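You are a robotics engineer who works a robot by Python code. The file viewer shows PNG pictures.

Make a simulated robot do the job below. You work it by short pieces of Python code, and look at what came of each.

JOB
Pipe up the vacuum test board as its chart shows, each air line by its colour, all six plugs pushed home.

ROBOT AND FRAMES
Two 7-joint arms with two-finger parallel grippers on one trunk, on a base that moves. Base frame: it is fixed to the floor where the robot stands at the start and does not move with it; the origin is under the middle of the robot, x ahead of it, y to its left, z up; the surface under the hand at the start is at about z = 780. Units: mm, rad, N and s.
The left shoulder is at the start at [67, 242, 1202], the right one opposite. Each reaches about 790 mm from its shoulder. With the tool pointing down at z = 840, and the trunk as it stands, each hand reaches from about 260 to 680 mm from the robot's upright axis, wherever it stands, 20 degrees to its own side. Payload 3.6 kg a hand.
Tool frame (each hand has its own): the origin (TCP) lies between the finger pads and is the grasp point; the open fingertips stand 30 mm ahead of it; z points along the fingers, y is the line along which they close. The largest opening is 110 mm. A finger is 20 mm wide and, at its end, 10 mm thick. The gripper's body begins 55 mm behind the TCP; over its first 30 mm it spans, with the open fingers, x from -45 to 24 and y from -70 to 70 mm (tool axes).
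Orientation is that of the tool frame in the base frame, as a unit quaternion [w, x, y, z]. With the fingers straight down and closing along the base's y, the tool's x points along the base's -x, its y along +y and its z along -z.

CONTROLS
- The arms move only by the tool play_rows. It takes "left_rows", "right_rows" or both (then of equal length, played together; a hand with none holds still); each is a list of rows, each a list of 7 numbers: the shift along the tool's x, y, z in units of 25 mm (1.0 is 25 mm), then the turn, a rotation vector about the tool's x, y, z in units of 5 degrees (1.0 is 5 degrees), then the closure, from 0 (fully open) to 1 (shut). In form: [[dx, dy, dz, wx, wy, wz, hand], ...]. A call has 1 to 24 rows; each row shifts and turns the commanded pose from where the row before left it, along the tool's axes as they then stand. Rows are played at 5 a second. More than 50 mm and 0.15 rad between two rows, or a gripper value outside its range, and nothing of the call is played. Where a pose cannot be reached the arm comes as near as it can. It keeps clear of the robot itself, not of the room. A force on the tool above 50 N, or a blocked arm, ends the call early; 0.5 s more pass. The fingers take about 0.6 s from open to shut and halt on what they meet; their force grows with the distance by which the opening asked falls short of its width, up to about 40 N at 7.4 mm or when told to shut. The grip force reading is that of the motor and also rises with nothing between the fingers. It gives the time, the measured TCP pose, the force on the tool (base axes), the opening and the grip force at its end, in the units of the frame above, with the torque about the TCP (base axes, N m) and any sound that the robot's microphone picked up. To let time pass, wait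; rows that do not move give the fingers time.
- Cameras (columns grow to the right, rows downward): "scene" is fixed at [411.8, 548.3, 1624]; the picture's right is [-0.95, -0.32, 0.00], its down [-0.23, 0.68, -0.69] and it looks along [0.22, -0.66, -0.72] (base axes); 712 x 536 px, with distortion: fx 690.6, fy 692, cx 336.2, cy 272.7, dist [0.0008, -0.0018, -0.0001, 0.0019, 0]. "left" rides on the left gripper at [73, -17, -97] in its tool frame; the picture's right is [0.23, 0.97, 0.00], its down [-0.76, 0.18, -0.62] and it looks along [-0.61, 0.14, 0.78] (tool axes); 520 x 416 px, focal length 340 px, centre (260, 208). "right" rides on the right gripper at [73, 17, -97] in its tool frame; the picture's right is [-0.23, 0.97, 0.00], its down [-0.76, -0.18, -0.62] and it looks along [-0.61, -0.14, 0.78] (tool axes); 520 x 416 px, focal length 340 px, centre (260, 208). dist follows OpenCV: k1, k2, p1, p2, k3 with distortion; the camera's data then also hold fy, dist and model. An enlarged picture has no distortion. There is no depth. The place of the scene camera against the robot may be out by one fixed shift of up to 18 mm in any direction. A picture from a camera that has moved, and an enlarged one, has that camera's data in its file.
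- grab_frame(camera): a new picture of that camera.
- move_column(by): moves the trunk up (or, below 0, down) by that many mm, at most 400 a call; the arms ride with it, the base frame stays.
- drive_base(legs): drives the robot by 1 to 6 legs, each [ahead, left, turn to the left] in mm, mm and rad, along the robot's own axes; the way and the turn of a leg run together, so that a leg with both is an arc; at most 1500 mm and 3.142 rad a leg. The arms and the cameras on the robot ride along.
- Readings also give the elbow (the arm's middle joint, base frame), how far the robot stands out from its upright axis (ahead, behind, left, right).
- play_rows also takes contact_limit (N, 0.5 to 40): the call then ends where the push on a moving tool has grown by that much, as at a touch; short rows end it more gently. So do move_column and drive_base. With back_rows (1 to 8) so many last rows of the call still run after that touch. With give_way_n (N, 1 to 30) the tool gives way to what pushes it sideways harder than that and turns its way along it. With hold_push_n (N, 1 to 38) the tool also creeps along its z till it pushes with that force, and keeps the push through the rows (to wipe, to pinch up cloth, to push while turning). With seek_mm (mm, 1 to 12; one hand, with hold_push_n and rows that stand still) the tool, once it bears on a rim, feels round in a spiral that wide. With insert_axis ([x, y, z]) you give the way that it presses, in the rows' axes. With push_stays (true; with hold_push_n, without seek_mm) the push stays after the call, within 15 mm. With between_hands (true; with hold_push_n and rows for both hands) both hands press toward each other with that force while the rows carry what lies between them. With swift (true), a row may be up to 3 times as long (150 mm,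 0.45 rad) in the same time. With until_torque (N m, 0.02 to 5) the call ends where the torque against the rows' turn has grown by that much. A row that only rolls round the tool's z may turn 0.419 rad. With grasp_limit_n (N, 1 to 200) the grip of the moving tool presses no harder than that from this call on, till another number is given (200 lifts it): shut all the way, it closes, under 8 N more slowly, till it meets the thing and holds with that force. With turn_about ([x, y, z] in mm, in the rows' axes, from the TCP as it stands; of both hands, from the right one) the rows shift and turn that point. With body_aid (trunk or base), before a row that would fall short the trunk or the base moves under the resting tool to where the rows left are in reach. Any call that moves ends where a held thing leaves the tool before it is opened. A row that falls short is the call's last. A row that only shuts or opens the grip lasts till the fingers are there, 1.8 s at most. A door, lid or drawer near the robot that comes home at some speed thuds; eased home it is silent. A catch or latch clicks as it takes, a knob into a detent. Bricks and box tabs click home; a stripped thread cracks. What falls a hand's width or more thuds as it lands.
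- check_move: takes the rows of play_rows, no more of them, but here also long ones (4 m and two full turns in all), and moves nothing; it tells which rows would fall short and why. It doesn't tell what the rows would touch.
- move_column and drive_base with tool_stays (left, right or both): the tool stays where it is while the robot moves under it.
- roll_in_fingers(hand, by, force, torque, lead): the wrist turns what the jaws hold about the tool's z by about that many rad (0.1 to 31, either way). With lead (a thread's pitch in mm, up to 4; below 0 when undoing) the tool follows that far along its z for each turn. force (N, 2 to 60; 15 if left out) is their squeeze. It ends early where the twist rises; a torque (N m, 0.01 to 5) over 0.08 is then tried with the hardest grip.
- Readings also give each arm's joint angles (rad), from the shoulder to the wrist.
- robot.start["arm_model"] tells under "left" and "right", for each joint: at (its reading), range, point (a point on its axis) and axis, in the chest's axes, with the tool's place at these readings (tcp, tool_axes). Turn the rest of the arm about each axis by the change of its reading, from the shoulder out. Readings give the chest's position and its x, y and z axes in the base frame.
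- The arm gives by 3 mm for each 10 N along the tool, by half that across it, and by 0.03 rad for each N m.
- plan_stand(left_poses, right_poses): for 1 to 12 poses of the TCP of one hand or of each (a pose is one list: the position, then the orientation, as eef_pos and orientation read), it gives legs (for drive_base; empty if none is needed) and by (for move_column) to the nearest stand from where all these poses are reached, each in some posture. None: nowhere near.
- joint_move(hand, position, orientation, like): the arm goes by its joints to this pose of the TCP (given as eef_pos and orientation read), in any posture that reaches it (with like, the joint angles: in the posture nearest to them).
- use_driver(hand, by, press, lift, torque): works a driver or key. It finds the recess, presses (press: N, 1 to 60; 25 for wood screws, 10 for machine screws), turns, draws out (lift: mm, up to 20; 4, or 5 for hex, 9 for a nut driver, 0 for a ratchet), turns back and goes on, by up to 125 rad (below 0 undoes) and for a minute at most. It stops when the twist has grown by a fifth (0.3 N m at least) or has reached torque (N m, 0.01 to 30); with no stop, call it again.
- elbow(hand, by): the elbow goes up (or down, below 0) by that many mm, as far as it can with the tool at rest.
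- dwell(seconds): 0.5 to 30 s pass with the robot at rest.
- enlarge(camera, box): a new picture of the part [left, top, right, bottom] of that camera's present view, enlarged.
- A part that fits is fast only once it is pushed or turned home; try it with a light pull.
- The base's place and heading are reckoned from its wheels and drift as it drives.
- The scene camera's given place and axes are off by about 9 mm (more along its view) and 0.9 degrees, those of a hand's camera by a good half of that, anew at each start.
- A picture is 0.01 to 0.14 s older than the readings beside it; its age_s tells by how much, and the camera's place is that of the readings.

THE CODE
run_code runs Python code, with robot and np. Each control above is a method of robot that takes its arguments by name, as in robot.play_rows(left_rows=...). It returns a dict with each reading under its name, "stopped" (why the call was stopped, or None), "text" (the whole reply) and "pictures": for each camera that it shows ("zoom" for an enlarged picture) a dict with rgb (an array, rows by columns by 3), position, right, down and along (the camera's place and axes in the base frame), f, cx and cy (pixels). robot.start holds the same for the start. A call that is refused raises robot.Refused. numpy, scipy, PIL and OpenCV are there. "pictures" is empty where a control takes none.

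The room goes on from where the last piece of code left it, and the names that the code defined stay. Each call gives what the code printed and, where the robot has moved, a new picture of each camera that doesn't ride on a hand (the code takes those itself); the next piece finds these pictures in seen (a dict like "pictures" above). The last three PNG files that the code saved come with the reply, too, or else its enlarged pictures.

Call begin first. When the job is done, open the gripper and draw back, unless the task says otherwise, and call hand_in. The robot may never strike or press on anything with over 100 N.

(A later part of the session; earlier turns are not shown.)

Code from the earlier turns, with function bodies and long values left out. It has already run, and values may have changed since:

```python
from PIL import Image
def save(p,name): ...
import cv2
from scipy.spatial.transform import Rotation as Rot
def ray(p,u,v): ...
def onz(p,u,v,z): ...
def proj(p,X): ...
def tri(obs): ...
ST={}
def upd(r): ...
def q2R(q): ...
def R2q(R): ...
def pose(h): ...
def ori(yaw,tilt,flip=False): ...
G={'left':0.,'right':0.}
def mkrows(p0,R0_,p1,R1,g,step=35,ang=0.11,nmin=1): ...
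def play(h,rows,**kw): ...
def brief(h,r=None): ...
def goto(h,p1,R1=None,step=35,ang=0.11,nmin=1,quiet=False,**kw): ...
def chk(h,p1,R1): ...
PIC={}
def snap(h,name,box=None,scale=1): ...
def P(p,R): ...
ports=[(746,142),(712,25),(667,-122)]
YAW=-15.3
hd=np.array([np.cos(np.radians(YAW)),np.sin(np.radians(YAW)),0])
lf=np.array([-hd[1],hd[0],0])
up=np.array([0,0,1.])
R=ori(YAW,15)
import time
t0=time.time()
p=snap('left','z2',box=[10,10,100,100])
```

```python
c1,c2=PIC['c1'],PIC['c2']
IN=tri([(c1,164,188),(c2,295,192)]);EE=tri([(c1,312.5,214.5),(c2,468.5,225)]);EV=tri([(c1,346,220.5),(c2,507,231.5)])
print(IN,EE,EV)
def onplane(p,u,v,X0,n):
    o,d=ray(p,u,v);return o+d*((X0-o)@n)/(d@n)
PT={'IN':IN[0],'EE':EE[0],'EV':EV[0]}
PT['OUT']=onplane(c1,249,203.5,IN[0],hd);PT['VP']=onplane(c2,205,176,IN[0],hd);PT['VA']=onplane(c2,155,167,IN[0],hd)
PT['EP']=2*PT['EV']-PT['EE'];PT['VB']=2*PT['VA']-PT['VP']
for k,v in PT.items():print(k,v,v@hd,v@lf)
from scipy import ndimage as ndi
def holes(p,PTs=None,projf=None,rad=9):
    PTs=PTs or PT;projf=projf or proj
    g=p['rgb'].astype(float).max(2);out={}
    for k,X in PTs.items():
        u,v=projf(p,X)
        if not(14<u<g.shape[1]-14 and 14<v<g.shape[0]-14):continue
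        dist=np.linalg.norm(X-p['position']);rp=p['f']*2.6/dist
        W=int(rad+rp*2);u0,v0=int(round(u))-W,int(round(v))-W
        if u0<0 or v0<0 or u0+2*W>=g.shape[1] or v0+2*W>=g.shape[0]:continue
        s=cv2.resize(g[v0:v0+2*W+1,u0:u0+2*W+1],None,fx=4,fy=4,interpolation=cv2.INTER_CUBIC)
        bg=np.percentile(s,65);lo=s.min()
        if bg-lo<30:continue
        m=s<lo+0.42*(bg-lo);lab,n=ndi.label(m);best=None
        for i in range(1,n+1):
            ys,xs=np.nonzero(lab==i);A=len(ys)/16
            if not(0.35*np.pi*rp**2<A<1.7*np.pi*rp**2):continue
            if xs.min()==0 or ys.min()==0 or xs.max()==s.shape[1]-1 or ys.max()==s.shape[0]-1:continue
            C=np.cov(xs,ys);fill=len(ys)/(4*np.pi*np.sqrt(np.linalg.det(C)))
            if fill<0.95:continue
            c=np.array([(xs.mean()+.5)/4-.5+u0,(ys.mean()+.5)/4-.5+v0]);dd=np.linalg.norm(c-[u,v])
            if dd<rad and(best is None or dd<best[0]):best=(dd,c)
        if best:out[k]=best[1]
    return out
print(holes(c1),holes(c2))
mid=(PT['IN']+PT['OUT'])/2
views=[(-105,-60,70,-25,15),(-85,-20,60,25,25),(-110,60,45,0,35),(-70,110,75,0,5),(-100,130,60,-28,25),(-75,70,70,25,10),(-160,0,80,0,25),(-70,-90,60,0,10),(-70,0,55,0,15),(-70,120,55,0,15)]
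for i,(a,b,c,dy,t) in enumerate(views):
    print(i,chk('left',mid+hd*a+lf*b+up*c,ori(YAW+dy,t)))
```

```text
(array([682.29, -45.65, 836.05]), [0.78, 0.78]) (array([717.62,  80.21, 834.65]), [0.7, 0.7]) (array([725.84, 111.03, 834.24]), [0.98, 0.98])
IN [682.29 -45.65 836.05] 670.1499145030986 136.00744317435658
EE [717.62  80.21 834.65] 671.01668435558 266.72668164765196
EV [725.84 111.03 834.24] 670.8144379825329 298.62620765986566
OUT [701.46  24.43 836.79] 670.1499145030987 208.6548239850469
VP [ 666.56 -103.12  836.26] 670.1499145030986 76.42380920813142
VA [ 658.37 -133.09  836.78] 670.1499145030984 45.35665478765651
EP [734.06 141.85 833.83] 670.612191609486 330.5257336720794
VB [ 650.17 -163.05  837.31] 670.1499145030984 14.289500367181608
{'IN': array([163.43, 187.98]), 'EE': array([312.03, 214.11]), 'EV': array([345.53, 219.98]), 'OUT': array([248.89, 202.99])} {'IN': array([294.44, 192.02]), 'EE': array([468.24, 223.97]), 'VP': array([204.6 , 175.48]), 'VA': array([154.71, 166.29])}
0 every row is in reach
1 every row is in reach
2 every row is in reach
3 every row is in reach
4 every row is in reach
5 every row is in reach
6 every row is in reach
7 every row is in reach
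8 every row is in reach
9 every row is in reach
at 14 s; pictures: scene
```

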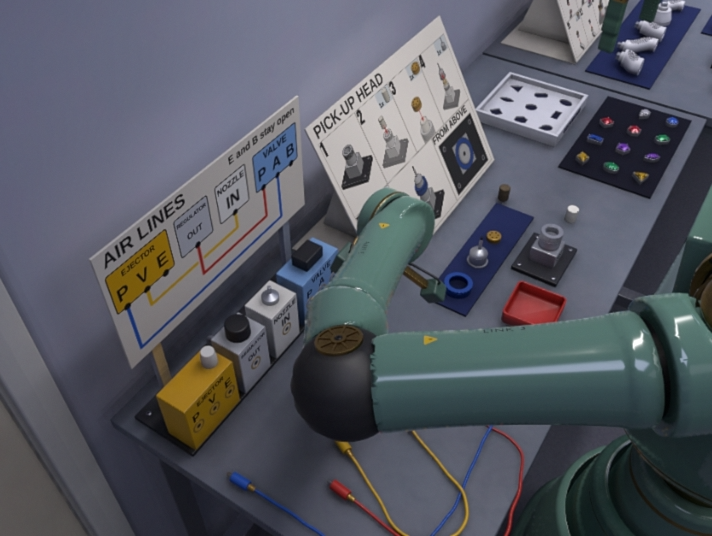

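```python
OBS=[]
def dw(s=0.5): return upd(robot.dwell(seconds=s))
order=[0,7,1,8,6,2,5,3,9,4]
for i in order:
    a,b,c,dy,t=views[i]
    r=goto('left',mid+hd*a+lf*b+up*c,ori(YAW+dy,t),quiet=True)
    if r['stopped']: print('STOP',r['text']);break
    dw()
    p=snap('left','k%d'%i);H=holes(p,rad=12)
    OBS.append((p,H));print(i,pose('left')[0],{k:(v-proj(p,PT[k])).round(1).tolist() for k,v in H.items()})
def sheet(names,out,cols=3,marks=None):
    ims=[]
    for n in names:
        im=PIC[n]['rgb'].copy()
        if marks and n in marks:
            for u,v in marks[n]: cv2.circle(im,(int(round(u*8)),int(round(v*8))),12,(255,0,0),-1,shift=3)
        ims.append(im)
    while len(ims)%cols: ims.append(ims[0]*0)
    Image.fromarray(np.vstack([np.hstack(ims[i:i+cols]) for i in range(0,len(ims),cols)])).save(out)
import os
for i in order: os.remove('k%d.png'%i)
sheet(['k%d'%i for i in order],'sheet.png',3,{'k%d'%i:list(o[1].values()) for i,o in zip(order,OBS)})
```

```text
0 [574.8 -40.1 907.2] {'IN': [3.5, -0.3], 'OUT': [3.9, -2.1], 'VP': [3.2, 0.1], 'VA': [2.9, -0.1], 'VB': [3.0, -0.4]}
7 [600.8 -78.6 897.7] {'IN': [-1.4, 2.5], 'EE': [-0.7, 1.3], 'VP': [-1.3, 3.3], 'VA': [-1.1, 3.2], 'VB': [-0.7, 3.2]}
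1 [604.2  -7.8 894.5] {'IN': [-2.9, -1.4], 'EE': [-2.2, -1.8], 'EV': [-2.2, -1.6], 'OUT': [-2.5, -3.2], 'EP': [-2.1, -1.3]}
8 [624.7   6.9 891.5] {'IN': [0.9, 2.4], 'OUT': [-0.3, 0.0], 'EP': [-1.2, 1.2]}
6 [536.3  32.  919.3] {'IN': [0.8, -1.8], 'EE': [0.9, -1.9], 'EV': [0.9, -1.7], 'OUT': [1.2, -3.0], 'VP': [0.5, -1.5]}
2 [601.3  75.6 880.7] {'EE': [0.6, -1.7], 'EV': [0.2, -1.4], 'OUT': [2.4, -3.5], 'EP': [-0.8, -0.9]}
5 [638.4  77.1 906. ] {'EE': [-2.3, 1.7], 'EV': [-2.5, 1.5], 'OUT': [-0.7, 2.4], 'EP': [-2.6, 1.4]}
3 [653.1 113.9 910.5] {'EE': [1.6, 4.8], 'EV': [1.1, 4.9], 'OUT': [4.1, 5.0], 'EP': [0.8, 4.9]}
9 [656.9 123.7 892.5] {'EE': [3.4, 0.7], 'EV': [2.4, 0.8], 'EP': [1.6, 0.9]}
4 [629.9 140.8 896. ] {'IN': [7.5, -2.1], 'EE': [6.3, -2.6], 'EV': [6.4, -2.3], 'OUT': [7.9, -3.8], 'EP': [6.6, -2.1]}
at 33 s; pictures: scene, sheet.png
```

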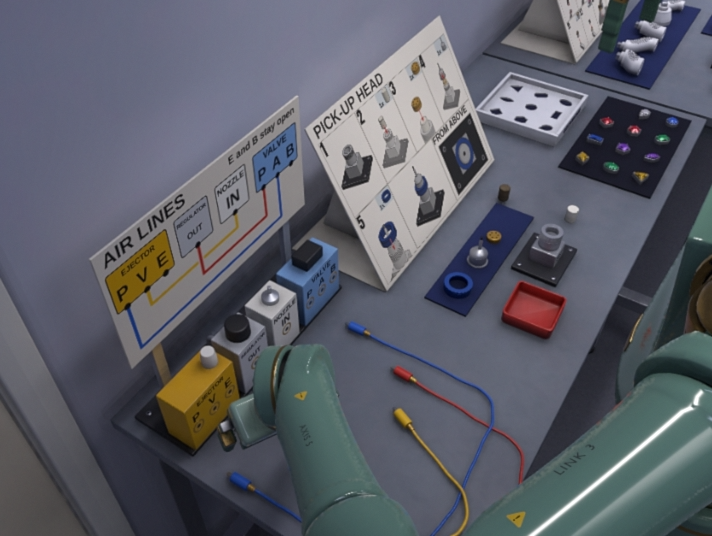

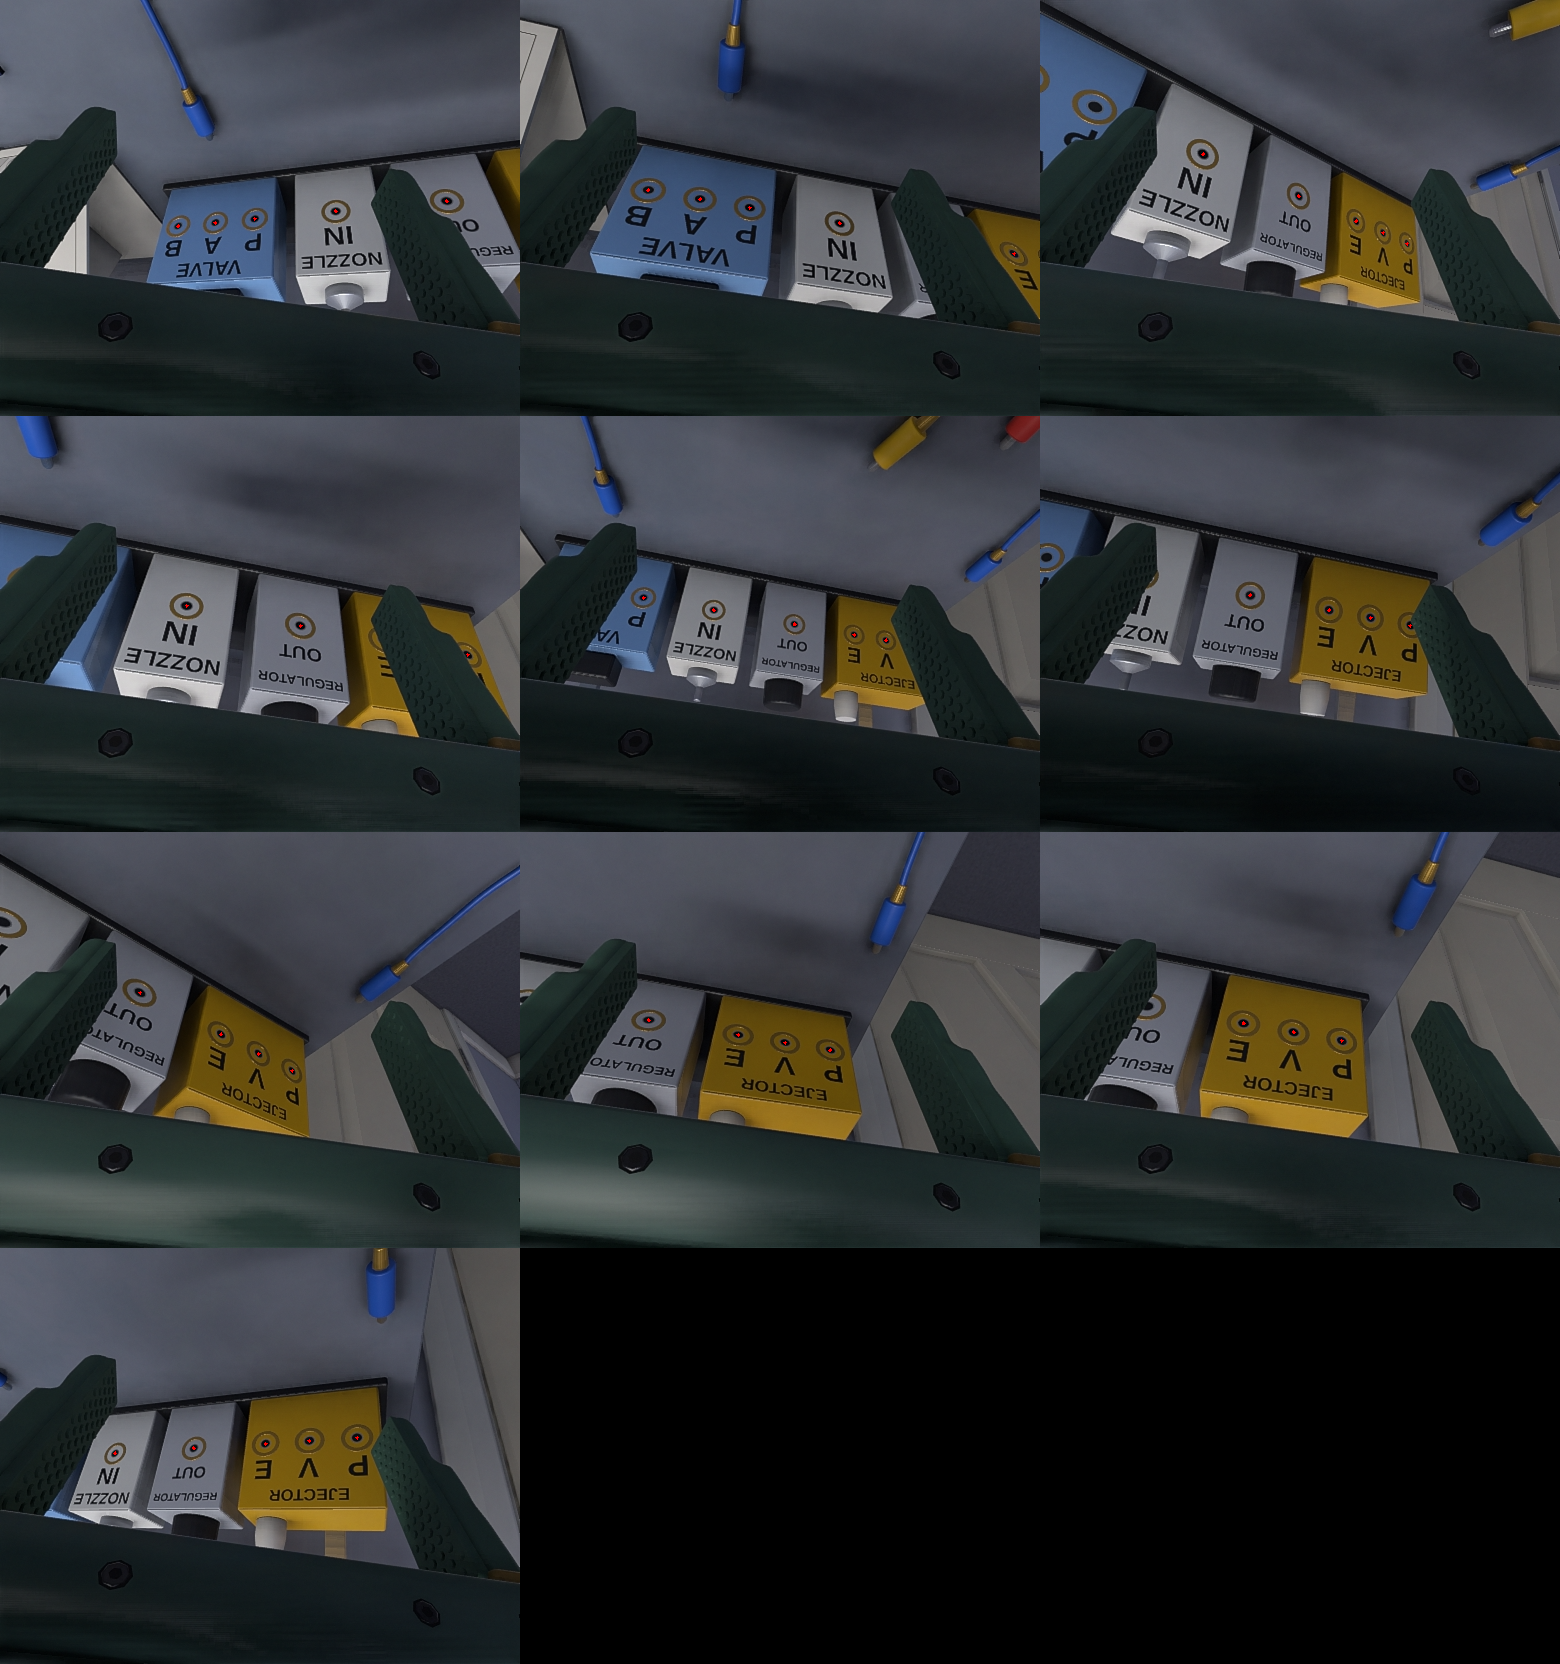

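```python
from scipy.optimize import least_squares
names=list(PT)
def camR(p):
    M=np.c_[p['right'],p['down'],p['along']];U,_,Vt=np.linalg.svd(M);return U@Vt
def corr(p,c):
    q=dict(p);M=camR(p);q['position']=np.array(p['position'])+M@c[:3]
    M2=M@Rot.from_rotvec(c[3:6]).as_matrix();q['right'],q['down'],q['along']=M2.T
    if len(c)>6:q['f']=p['f']*(1+c[6])
    return q
def fit(OB,usef=False):
    def res(x):
        c=x[:7].copy();X=dict(zip(names,x[7:].reshape(-1,3)));r=[]
        for p,H in OB:
            q=corr(p,c)
            for k,uv in H.items(): r+=list(proj(q,X[k])-uv)
        return np.r_[r,c[:3]/4*.4,c[3:6]/0.008*.4,c[6]/(0.02 if usef else 1e-5)*.4]
    s=least_squares(res,np.r_[np.zeros(7),np.ravel([PT[k] for k in names])],loss='soft_l1',x_scale='jac')
    cov=np.linalg.inv(s.jac.T@s.jac)*np.mean(s.fun**2)
    return s,np.sqrt(np.diag(cov))
OB=OBS+[(c1,holes(c1)),(c2,holes(c2))]
for uf in(False,True):
    s,sd=fit(OB,uf)
    print('rms',np.sqrt(np.mean(s.fun**2)),'c',s.x[:3],np.degrees(s.x[3:6]),s.x[6],'sd',sd[:3],np.degrees(sd[3:6]),sd[6])
    for k,X in zip(names,s.x[7:].reshape(-1,3)):print(k,X,round(X@hd,2),round(X@lf,2))
    print(s.fun[:-7].reshape(-1,2).T.round(1))
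```

```text
rms 0.741792164490162 c [-0.37 -2.7   6.88] [-0.16  0.3   0.16] 2.5365453218882725e-08 sd [1.06 1.27 0.98] [0.2  0.2  0.11] 1.854480470574616e-05
IN [691.29 -45.77 827.59] 678.87 138.27
EE [723.95  81.62 828.07] 676.75 269.75
EV [732.41 112.34 827.82] 676.81 301.62
OUT [709.72  25.52 827.96] 677.84 211.89
VP [ 675.37 -104.49  827.63] 679.0 77.42
VA [ 667.04 -135.11  827.9 ] 679.05 45.69
EP [740.73 143.16 827.75] 676.7 333.54
VB [ 658.65 -165.46  828.51] 678.97 14.21
[[ 0.2 -0.7  0.2  0.3  0.2 -0.4 -0.6 -0.2 -0.1 -0.1 -0.8  0.  -0.5 -0.5 -0.7  0.9  1.2  0.4  0.2 -0.1 -0.5 -0.1  0.1  1.8  1.8  1.1  2.3  0.  -0.2 -0.9 -0.4
   0.4  0.2  0.2  0.  -0.8 -0.4 -0.2 -0.8 -0.6 -0.4 -0.7 -0.4  2.   1.3  0.9  1.4 -0.1 -0.2 -0.  -0.1]
 [ 0.3  0.5  0.   0.1  0.5 -0.4 -0.6 -0.8 -0.7 -0.4 -0.4  0.1  0.1  0.2 -0.  -0.5 -0.2 -0.4  0.5  0.5  0.4  0.6  0.2 -1.3 -1.4 -1.3 -1.6  0.6  0.6  0.5  0.7
  -1.4 -1.3 -0.9 -1.2  0.7  0.8  0.9  0.5  0.7  0.7  0.8  0.8 -0.8 -0.9 -0.9 -0.6  0.9  1.   0.4  0.5]]
rms 0.7348912259372703 c [-0.56 -2.39  3.38] [-0.15  0.31  0.17] 0.014164990194934382 sd [1.07 1.29 3.53] [0.19 0.2  0.11] 0.01370795330628512
IN [691.56 -45.86 827.75] 679.15 138.25
EE [724.02  81.49 828.37] 676.85 269.65
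EV [732.59 112.21 828.05] 677.01 301.54
OUT [709.74  25.42 828.31] 677.87 211.8
VP [ 675.89 -104.71  827.58] 679.56 77.35
VA [ 667.38 -135.41  827.94] 679.45 45.49
EP [740.91 143.1  827.99] 676.89 333.53
VB [ 659.31 -166.06  828.22] 679.77 13.8
[[ 0.3 -0.7  0.4  0.3  0.2 -0.5 -0.6 -0.2 -0.2 -0.1 -0.7 -0.  -0.4 -0.5 -0.5  1.2  1.2  0.3  0.1  0.  -0.3 -0.1 -0.1  1.7  1.7  1.   2.3 -0.  -0.3 -0.7 -0.4
   0.4  0.2  0.2  0.1 -0.8 -0.4 -0.2 -0.8 -0.6 -0.4 -0.8 -0.4  1.8  1.4  1.   1.3 -0.2 -0.2  0.  -0. ]
 [ 0.3  0.5  0.   0.1  0.5 -0.4 -0.7 -0.7 -0.7 -0.4 -0.3  0.1  0.   0.2  0.  -0.4 -0.2 -0.5  0.4  0.6  0.4  0.7  0.1 -1.2 -1.4 -1.3 -1.6  0.5  0.5  0.5  0.7
  -1.4 -1.3 -0.9 -1.2  0.7  0.8  0.9  0.5  0.8  0.7  0.9  0.9 -0.8 -0.8 -0.9 -0.6  0.9  1.   0.5  0.5]]
at 33 s; pictures: none, as the robot has not moved
```

```python
s,sd=fit(OB,False);CAL={'left':s.x[:6].copy(),'right':np.zeros(6)}
PT=dict(zip(names,s.x[7:].reshape(-1,3)))
def C(p): return corr(p,CAL[p['hand']]) if 'hand' in p else p
def tproj(p,xt): return proj(C(p),p['tp']+p['tR']@np.array(xt,float))
def draw(p,pts,name,scale=2,col=(255,0,0),lines=[]):
    im=cv2.resize(p['rgb'],None,fx=scale,fy=scale,interpolation=cv2.INTER_CUBIC)
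    f=lambda uv:(int(round(((uv[0]+.5)*scale-.5)*8)),int(round(((uv[1]+.5)*scale-.5)*8)))
    for uv in pts: cv2.circle(im,f(uv),20,col,-1,cv2.LINE_AA,shift=3)
    for L in lines:
        for a,b in zip(L[:-1],L[1:]): cv2.line(im,f(a),f(b),(0,255,0),1,cv2.LINE_AA,shift=3)
    Image.fromarray(im).save(name+'.png')
for nm,box in(('f1',[70,90,170,170]),('f2',[340,150,440,230])):
    p=snap('left',nm,box=box)
    pts=[tproj(p,[x,y,30]) for x in(-10,10) for y in(-55,55,-65,65)]
    print(np.array(pts))
    draw(p,pts,nm,lines=[[tproj(p,[x,y,30]),tproj(p,[x,y,0])] for x in(-10,10) for y in(-55,55)])
```

```text
[[ 256.78  368.14]
 [1569.61  615.23]
 [ 121.55  342.68]
 [1675.08  635.08]
 [ 250.58  128.62]
 [1677.21  425.02]
 [ 101.91   97.74]
 [1790.53  448.56]]
[[-1147.22    56.14]
 [  165.61   303.23]
 [-1282.45    30.68]
 [  271.08   323.08]
 [-1153.42  -183.38]
 [  273.21   113.02]
 [-1302.09  -214.26]
 [  386.53   136.56]]
at 33 s; pictures: f1.png, f2.png
```

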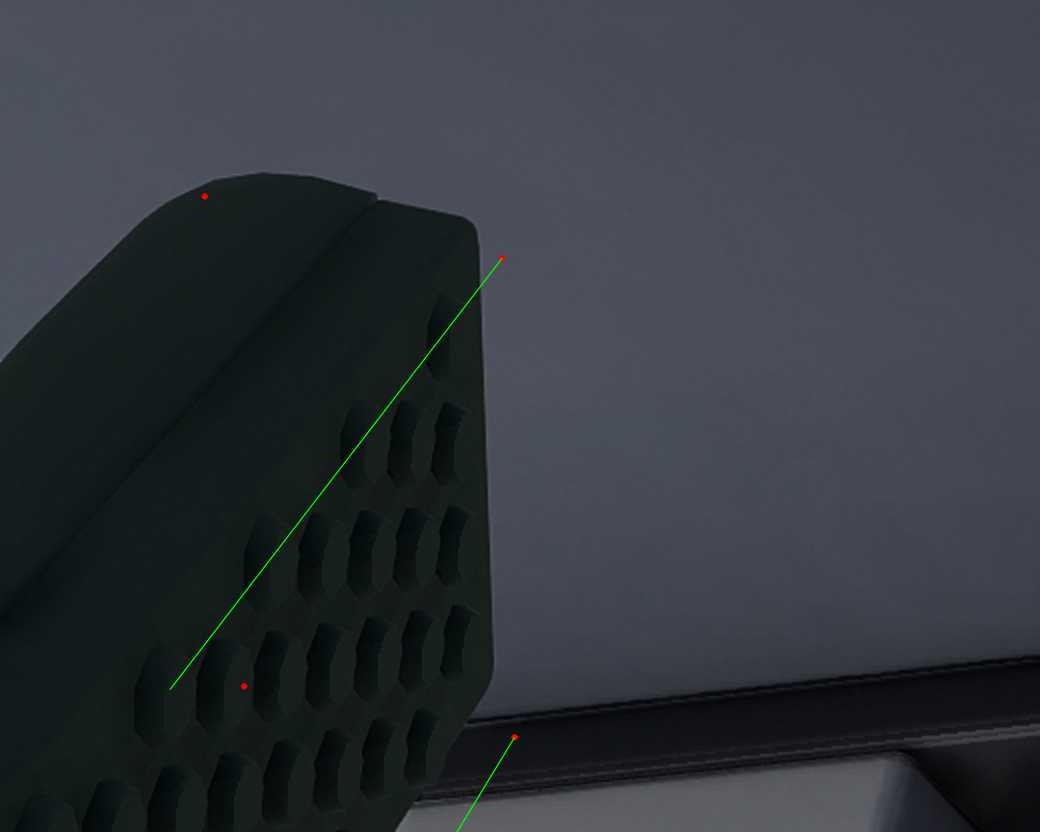

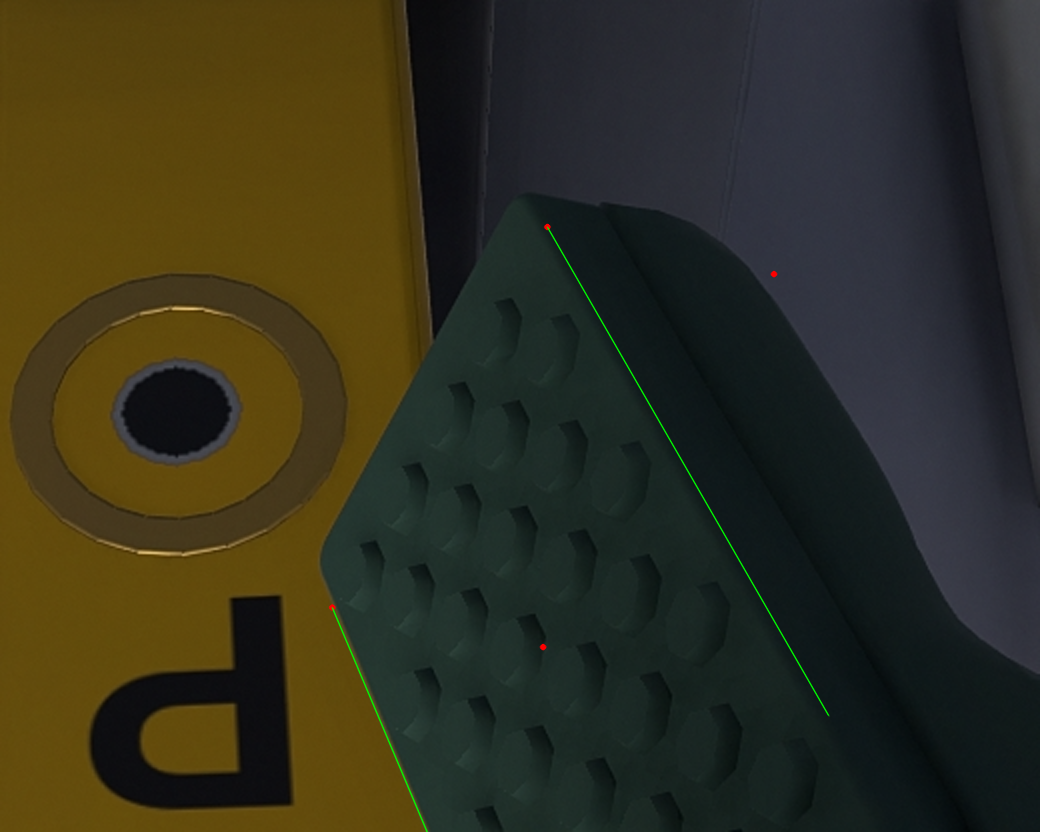

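```python
FO=[(PIC['f1'],[10,-55.1,30],(476/2,217/2)),(PIC['f1'],[-10,-55.1,30],(494/2,682/2)),(PIC['f2'],[10,55.1,30],(521/2,191/2)),(PIC['f2'],[-10,55.1,30],(317/2,562/2))]
def fit2(OB,FO,wf=1.0):
    # per-view pose noise modelled as small image offsets
    nv=len(OB);n3=3*len(names)
    def res(x):
        c=x[:6];X=dict(zip(names,x[6:6+n3].reshape(-1,3)));e=x[6+n3:].reshape(-1,6);r=[]
        for (p,H),ee in zip(OB,e):
            q=corr(corr(p,ee),c)
            for k,uv in H.items(): r+=list((proj(q,X[k])-uv)/0.25)
        rf=[]
        for p,xt,uv in FO: rf+=list((proj(corr(p,c),p['tp']+p['tR']@np.array(xt))-uv)*339.8/p['f']/wf)
        return np.r_[r,(e[:,:3]/0.4).ravel(),(e[:,3:]/0.002).ravel(),c[:3]/4,c[3:6]/0.008,rf]
    s=least_squares(res,np.r_[np.zeros(6),np.ravel([PT[k] for k in names]),np.zeros(6*nv)],loss='soft_l1',x_scale='jac')
    return s,np.sqrt(np.diag(np.linalg.inv(s.jac.T@s.jac)))
for wf in (100,1.0):
    s,sd=fit2(OB,FO,wf)
    print('cost',s.cost,len(s.fun),'c',s.x[:3],np.degrees(s.x[3:6]),'sd',sd[:3],np.degrees(sd[3:6]),'fing',s.fun[-8:]*wf)
    for k,X in zip(names,s.x[6:30].reshape(-1,3)):print(k,X,round(X@hd,2),round(X@lf,2))
print(s.x[30:].reshape(-1,6)*[1,1,1,57.3,57.3,57.3])
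```

```text
cost 16.680415065295165 188 c [ 2.08 -0.12  4.42] [-0.13 -0.04  0.09] sd [0.97 1.52 1.2 ] [0.17 0.18 0.17] fing [ 0.79 -1.02  0.52 -0.15 -3.1  -1.82 -3.36 -1.01]
IN [691.   -44.8  830.74] 678.33 139.12
EE [724.65  82.81 830.46] 677.12 271.09
EV [732.68 113.75 830.5 ] 676.7 303.05
OUT [709.87  26.69 830.58] 677.67 213.06
VP [ 675.05 -103.56  831.17] 678.45 78.24
VA [ 666.71 -134.26  831.41] 678.51 46.42
EP [740.8  144.59 830.49] 676.39 334.94
VB [ 658.56 -164.97  831.53] 678.75 14.65
cost 19.34353064664372 188 c [ 1.49 -0.82  5.98] [-0.13 -0.02  0.1 ] sd [0.55 0.5  0.54] [0.17 0.17 0.14] fing [ 0.45 -0.36  0.23  0.97 -0.42 -0.64 -1.09  0.44]
IN [691.54 -45.27 829.59] 678.97 138.81
EE [725.09  82.12 829.36] 677.73 270.54
EV [733.14 112.99 829.38] 677.34 302.44
OUT [710.34  26.12 829.47] 678.27 212.63
VP [ 675.53 -103.93  830.06] 679.02 78.01
VA [ 667.15 -134.53  830.36] 679.01 46.28
EP [741.27 143.77 829.36] 677.06 334.28
VB [ 659.01 -165.15  830.47] 679.23 14.6
[[ 0.1   0.06  0.14 -0.03  0.01 -0.02]
 [-0.16 -0.16 -0.04  0.05 -0.04  0.02]
 [-0.3   0.03 -0.27 -0.01 -0.08 -0.01]
 [ 0.23 -0.13 -0.12  0.05  0.05  0.02]
 [ 0.1   0.15  0.47 -0.07  0.02 -0.01]
 [ 0.19 -0.29 -0.42  0.15  0.2  -0.04]
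 [-0.19  0.13 -0.35 -0.06 -0.06  0.  ]
 [ 0.1  -0.36  0.21  0.16  0.03 -0.02]
 [-0.15  0.19 -0.19 -0.06 -0.04  0.  ]
 [ 0.04  0.14 -0.06 -0.05 -0.03  0.02]
 [ 0.36 -0.18  0.59  0.1   0.21  0.  ]
 [-0.12  0.26  0.01 -0.1  -0.04  0.03]]
at 33 s; pictures: none, as the robot has not moved
```

```python
CAL['left']=s.x[:6].copy();PT=dict(zip(names,s.x[6:30].reshape(-1,3)))
YAW=-14.9
hd=np.array([np.cos(np.radians(YAW)),np.sin(np.radians(YAW)),0]);lf=np.array([-hd[1],hd[0],0])
def W(u,v,z): return hd*u+lf*v+up*z
def UV(X): return np.array([X@hd,X@lf,X[2]])
for k in PT:print(k,UV(PT[k]))
r=goto('left',W(470,200,960),ori(YAW,-12));dw()
snap('left','s1',scale=2)
r=goto('left',W(520,235,880),ori(YAW-20,0));dw()
snap('left','s2',scale=2)
```

```text
IN [679.93 134.07 829.59]
EE [679.6  265.81 829.36]
EV [679.43 297.71 829.38]
OUT [679.74 207.89 829.47]
VP [679.55  73.26 830.06]
VA [679.31  41.54 830.36]
EP [679.38 329.54 829.36]
VB [679.32   9.86 830.47]
left t 34.6 pos [505.7  73.8 959.8] z [-0.2   0.05 -0.98] F [0.3, 0.3, 1.0] T [0.02, 0.01, 0.02] w 110.2 gf 0.1 stop None
   err [ 0.08  1.38 -0.2 ] [ 0.05 -0.08  0.1 ]
left t 36.3 pos [563.5  92.2 880.1] z [-0. -0. -1.] F [-0.4, -0.1, 0.2] T [0.0, -0.03, 0.03] w 110.2 gf 0.1 stop None
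   err [ 0.56 -1.19  0.1 ] [-0.07  0.14 -0.12]
at 37 s; pictures: scene, s1.png, s2.png
```

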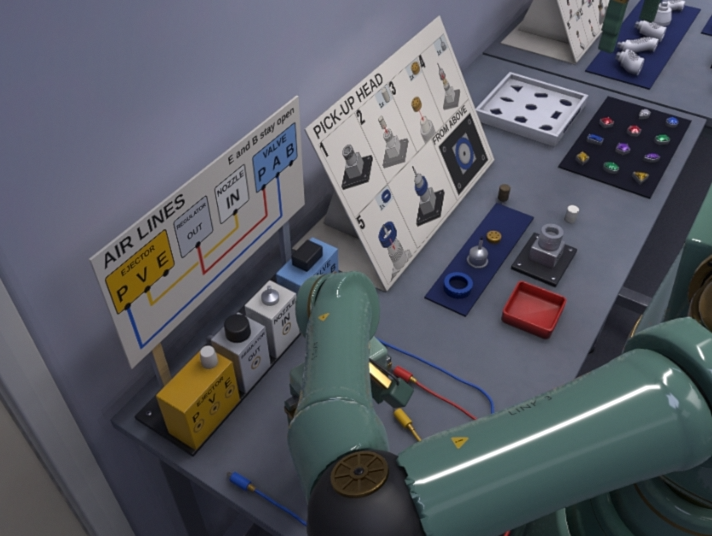

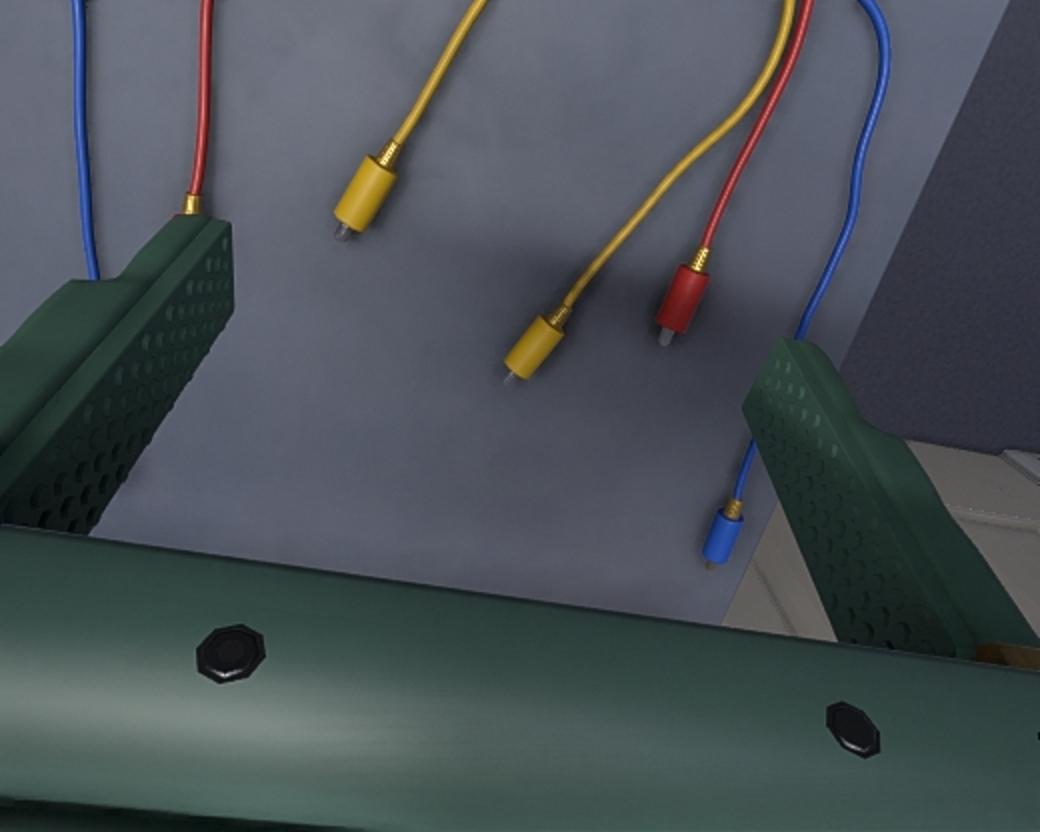

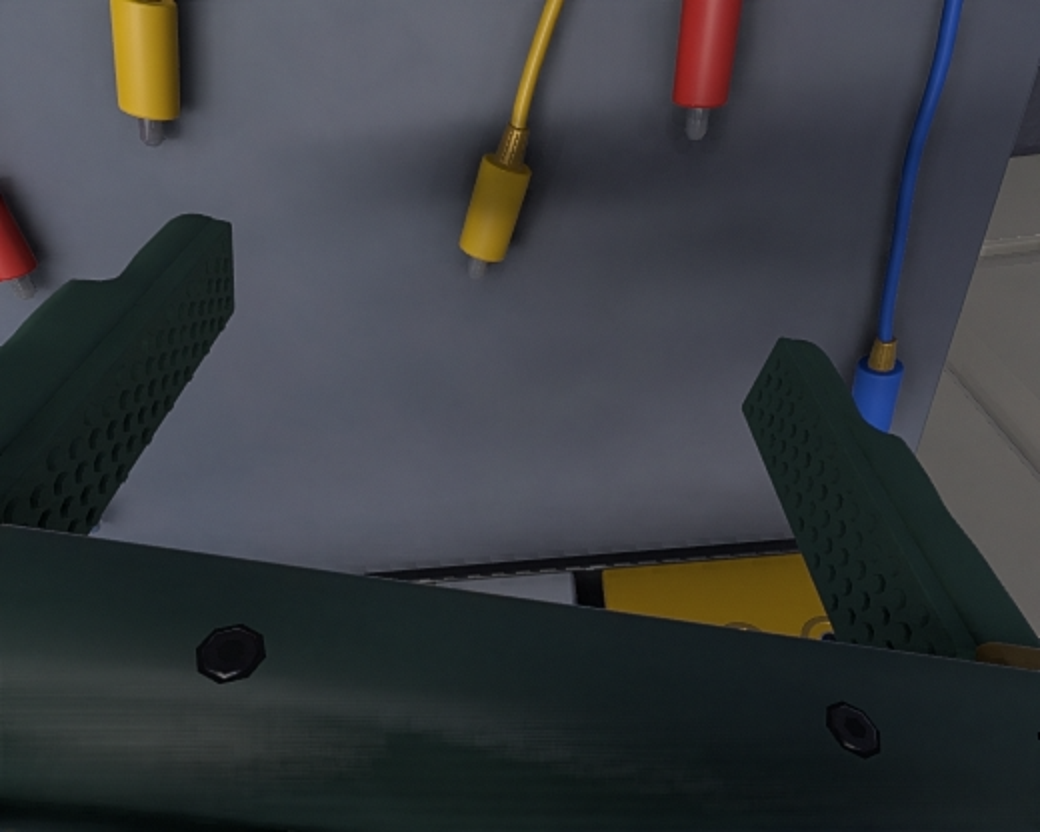

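```python
def zoomat(h,X,name,w=90,scale=1):
    p0=robot.grab_frame(camera=h)['pictures'][h]
    if h!='scene':p0['hand']=h
    u,v=proj(C(p0),X);H_,W_=p0['rgb'].shape[:2];hh=w*H_/W_
    u=np.clip(u,w/2,W_-w/2);v=np.clip(v,hh/2,H_-hh/2)
    return snap(h,name,box=[round(u-w/2),round(v-hh/2),round(u+w/2),round(v+hh/2)],scale=scale)
X,e=tri([(C(PIC['s1']),267,174),(C(PIC['s2']),247,104)]);print(X,UV(X),e)
yl=X
zoomat('left',yl,'a1',w=110)
r=goto('left',W(490,280,870),ori(YAW-75,0));dw()
zoomat('left',yl,'a2',w=110)
r=goto('left',W(505,225,860),ori(YAW+10,0));dw()
zoomat('left',yl,'a3',w=110)
```

```text
[561.04  85.92 789.5 ] [520.08 227.29 789.5 ] [0.06, 0.06]
left t 39.0 pos [546.2 144.9 870.9] z [-0.01  0.   -1.  ] F [-0.8, 0.0, -0.3] T [0.0, 0.01, 0.01] w 110.2 gf 0.0 stop None
   err [0.68 0.31 0.9 ] [-0.    0.32 -0.1 ]
left t 42.7 pos [546.3  86.1 858.3] z [ 0.  0. -1.] F [0.0, -0.1, -0.2] T [0.05, -0.01, -0.01] w 110.2 gf 0.0 stop None
   err [ 0.43 -1.48 -1.7 ] [0.   0.   0.09]
at 43 s; pictures: scene, a1.png, a2.png, a3.png
```

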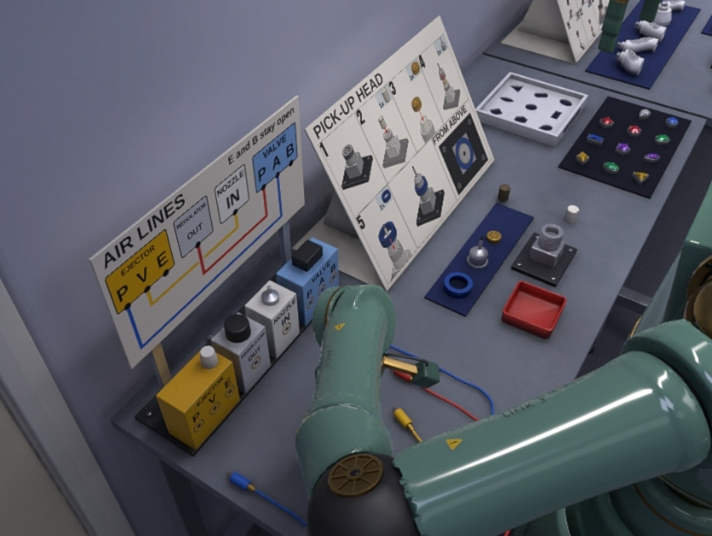

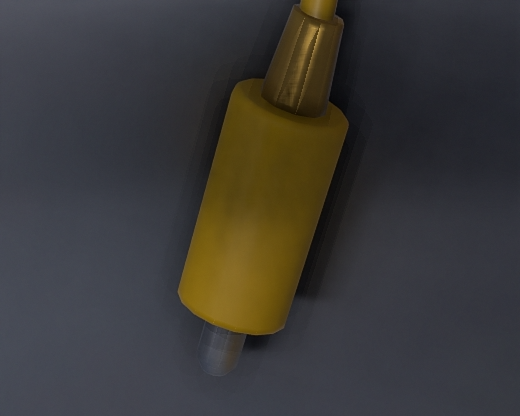

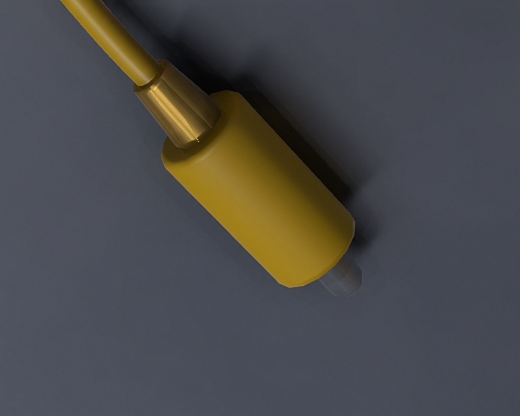

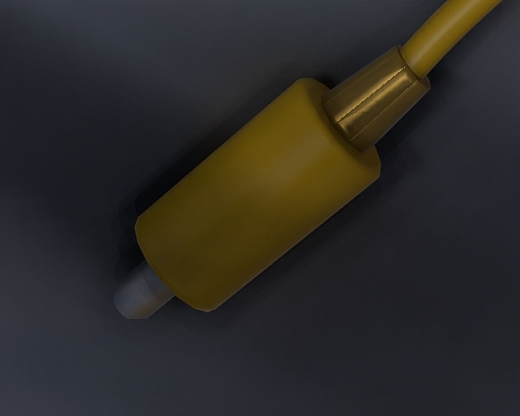

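```python
from scipy.spatial import ConvexHull
def cmask(p,col):
    a=cv2.GaussianBlur(p['rgb'].astype(np.float32),(0,0),0.8);r,g,b=a[...,0],a[...,1],a[...,2]
    ye=(np.minimum(r,g*1.25)-b)/(r+b+12)>0.16
    if col=='y': m=ye
    elif col=='r': m=((r-np.maximum(g,b))/(r+b+12)>0.16)|ye
    else: m=((b-r)/(r+b+12)>0.30)|ye
    return ndi.binary_fill_holes(ndi.binary_opening(m,iterations=1))
def projN(p,X):
    d=X-p['position'];z=d@p['along']
    return np.c_[p['cx']+p['f']*(d@p['right'])/z,p['cy']+p.get('fy',p['f'])*(d@p['down'])/z]
def axis(yaw,pit): 
    a,b=np.radians([yaw,pit]);return np.array([np.cos(a)*np.cos(b),np.sin(a)*np.cos(b),np.sin(b)])
TH=np.linspace(0,2*np.pi,36,endpoint=False)
def rings(c,ax,prof):
    e1=np.cross(ax,[0.01,0.02,1]);e1/=np.linalg.norm(e1);e2=np.cross(ax,e1)
    return np.vstack([c+ax*s+r*(np.outer(np.cos(TH),e1)+np.outer(np.sin(TH),e2)) for s,r in prof])
def sdist(uv,pts):
    h=ConvexHull(uv);return (pts@h.equations[:,:2].T+h.equations[:,2]).max(1)
def hull(uv):
    h=ConvexHull(uv);v=list(h.vertices);return uv[v+v[:1]]
DIM=dict(r=7.5,L=28,f1=4.3,f2=3.0,fl=12,nl=9,nr=2.6)
def parts(c,ax,D):
    r,L=D['r'],D['L']
    return [rings(c,ax,[(-L/2,r-.7),(-L/2+.7,r),(L/2-.7,r),(L/2,r-.7)]),rings(c,ax,[(-L/2,D['f1']),(-L/2-D['fl'],D['f2'])]),rings(c,ax,[(L/2,D['nr']),(L/2+D['nl']-D['nr'],D['nr']),(L/2+D['nl']-D['nr']*.3,D['nr']*.7),(L/2+D['nl'],0.3)])]
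def contour(p,col,c):
    m=cmask(p,col);lab,n=ndi.label(m);u,v=proj(C(p),c)
    ys,xs=np.nonzero(m);i=np.argmin((xs-u)**2+(ys-v)**2);m=lab==lab[ys[i],xs[i]]
    cs,_=cv2.findContours(cv2.resize(m.astype(np.uint8),None,fx=2,fy=2,interpolation=cv2.INTER_NEAREST),cv2.RETR_EXTERNAL,cv2.CHAIN_APPROX_NONE)
    P_=(max(cs,key=len)[:,0,:].astype(float)[::4]+.5)/2-.5
    k=(P_[:,0]>2)&(P_[:,1]>2)&(P_[:,0]<m.shape[1]-3)&(P_[:,1]<m.shape[0]-3)
    return P_[k]
def fitplug(pn,col,c0,yaw0,free=(),z=None,pit=None,show='fit'):
    ps=[PIC[n] for n in pn];qs=[C(p) for p in ps];cs=[contour(p,col,c0) for p in ps]
    def unp(x):
        D=dict(DIM);D.update(zip(free,x[5:]));return x[:3],axis(x[3],x[4]),D
    def res(x):
        c,ax,D=unp(x);pa=parts(c,ax,D);r=[]
        for q,P_ in zip(qs,cs):
            sc=np.linalg.norm(c-q['position'])/q['f']
            r.append(np.minimum(sdist(projN(q,pa[0]),P_),sdist(projN(q,pa[1]),P_))*sc)
        return np.r_[np.concatenate(r),0 if z is None else (x[2]-z)*30,0 if pit is None else (x[4]-pit)*10]
    x=np.r_[c0,yaw0,0,[DIM[k] for k in free]]
    if z is not None:x[2]=z
    n=sum(len(c) for c in cs)
    for fs in(1.5,0.5,0.2):
        def rr(x):
            r=res(x);r[:n]=fs*np.sign(r[:n])*np.sqrt(np.log1p((r[:n]/fs)**2));return r
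        x=least_squares(rr,x).x
    c,ax,D=unp(x);r=res(x)[:n]
    if show:
        ims=[]
        for p,q in zip(ps,qs):
            im=p['rgb'].copy()
            for pa in parts(c,ax,D): cv2.polylines(im,[(hull(projN(q,pa))*8).astype(np.int32)],True,(0,255,0),1,cv2.LINE_AA,shift=3)
            ims.append(cv2.resize(im,(520,416)))
        Image.fromarray(np.hstack(ims)).save(show+'.png')
    print('plug',c,'uvz',UV(c),'yaw %.1f pitch %.1f'%(x[3],x[4]),{k:round(D[k],2) for k in free},'med',np.median(abs(r)).round(3))
    return c,x[3],x[4],D
c,yw,pt,D=fitplug(['a1','a2','a3'],'y',yl,-37,free=('r','L','f1','f2','fl'))
tip=tri([(C(PIC['a1']),219,360),(C(PIC['a2']),346,279),(C(PIC['a3']),133,301)]);print(tip,(tip[0]-c)@axis(yw,pt))
```

```text
plug [562.13  85.45 785.28] uvz [521.26 227.12 785.28] yaw -38.7 pitch -2.0 {'r': np.float64(7.13), 'L': np.float64(26.58), 'f1': np.float64(3.75), 'f2': np.float64(1.17), 'fl': np.float64(27.23)} med 0.156
(array([577.49,  72.81, 785.98]), [0.99, 1.12, 0.18]) 19.853353655360962
at 43 s; pictures: fit.png
```

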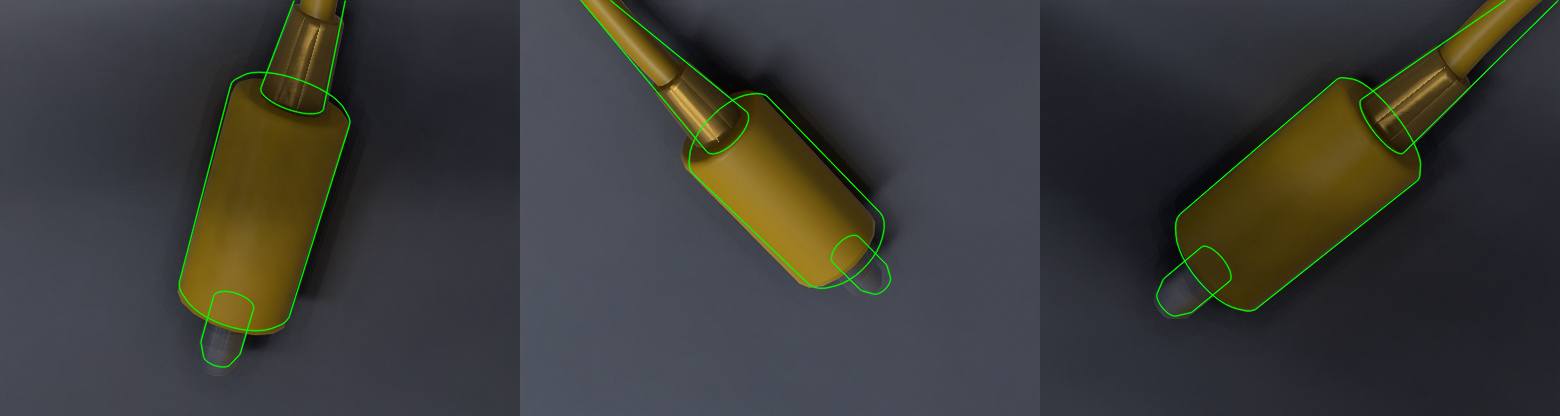

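```python
DIM.update(r=7.0,L=26.2,f1=4.0,f2=2.9,fl=12,nl=9.3,nr=2.7)
TILT=12
def grip(h,width=None,g=None,n=4,**kw):
    G[h]=float(g if g is not None else 1-width/110.)
    r=play(h,[[0,0,0,0,0,0,G[h]]]*n,**kw);brief(h);return r
def fine(h,p1,R1,it=3,tol=0.35):
    for i in range(it):
        p,R=pose(h)
        if np.linalg.norm(p-p1)<tol and Rot.from_matrix(R@R1.T).magnitude()<0.004:break
        r=goto(h,p1,R1,nmin=2,quiet=True)
        if r['stopped']:print(r['text']);break
    p,R=pose(h);print('fine err',p-p1,np.degrees(Rot.from_matrix(R@R1.T).as_rotvec()))
def grasp_pose(c,yaw,back=1.5,zt=25.0):
    R=ori(yaw,TILT);return c-axis(yaw,0)*back-R[:,2]*zt,R
c[2]=787;pg,Rg=grasp_pose(c,yw)
G['left']=1-36/110
r=goto('left',pg+up*30,Rg)
fine('left',pg+up*30,Rg);dw()
zoomat('left',c,'a1',w=130)
c,yw,pt,D=fitplug(['a1'],'y',c,yw,z=787,pit=0)
snap('left','s1',scale=2)
```

```text
left t 44.7 pos [556.3  90.2 842.9] z [ 0.16 -0.13 -0.98] F [0.6, 0.3, -0.6] T [-0.02, 0.0, 0.01] w 36.1 gf 0.0 stop None
   err [-0.61  0.56  1.45] [-0.04 -0.04 -0.18]
fine err [ 1.09 -0.54 -0.95] [-0.06 -0.02  0.08]
plug [561.24  86.44 787.  ] uvz [520.14 227.84 787.  ] yaw -39.1 pitch 0.0 {} med 0.092
at 47 s; pictures: scene, a1.png, fit.png, s1.png
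```

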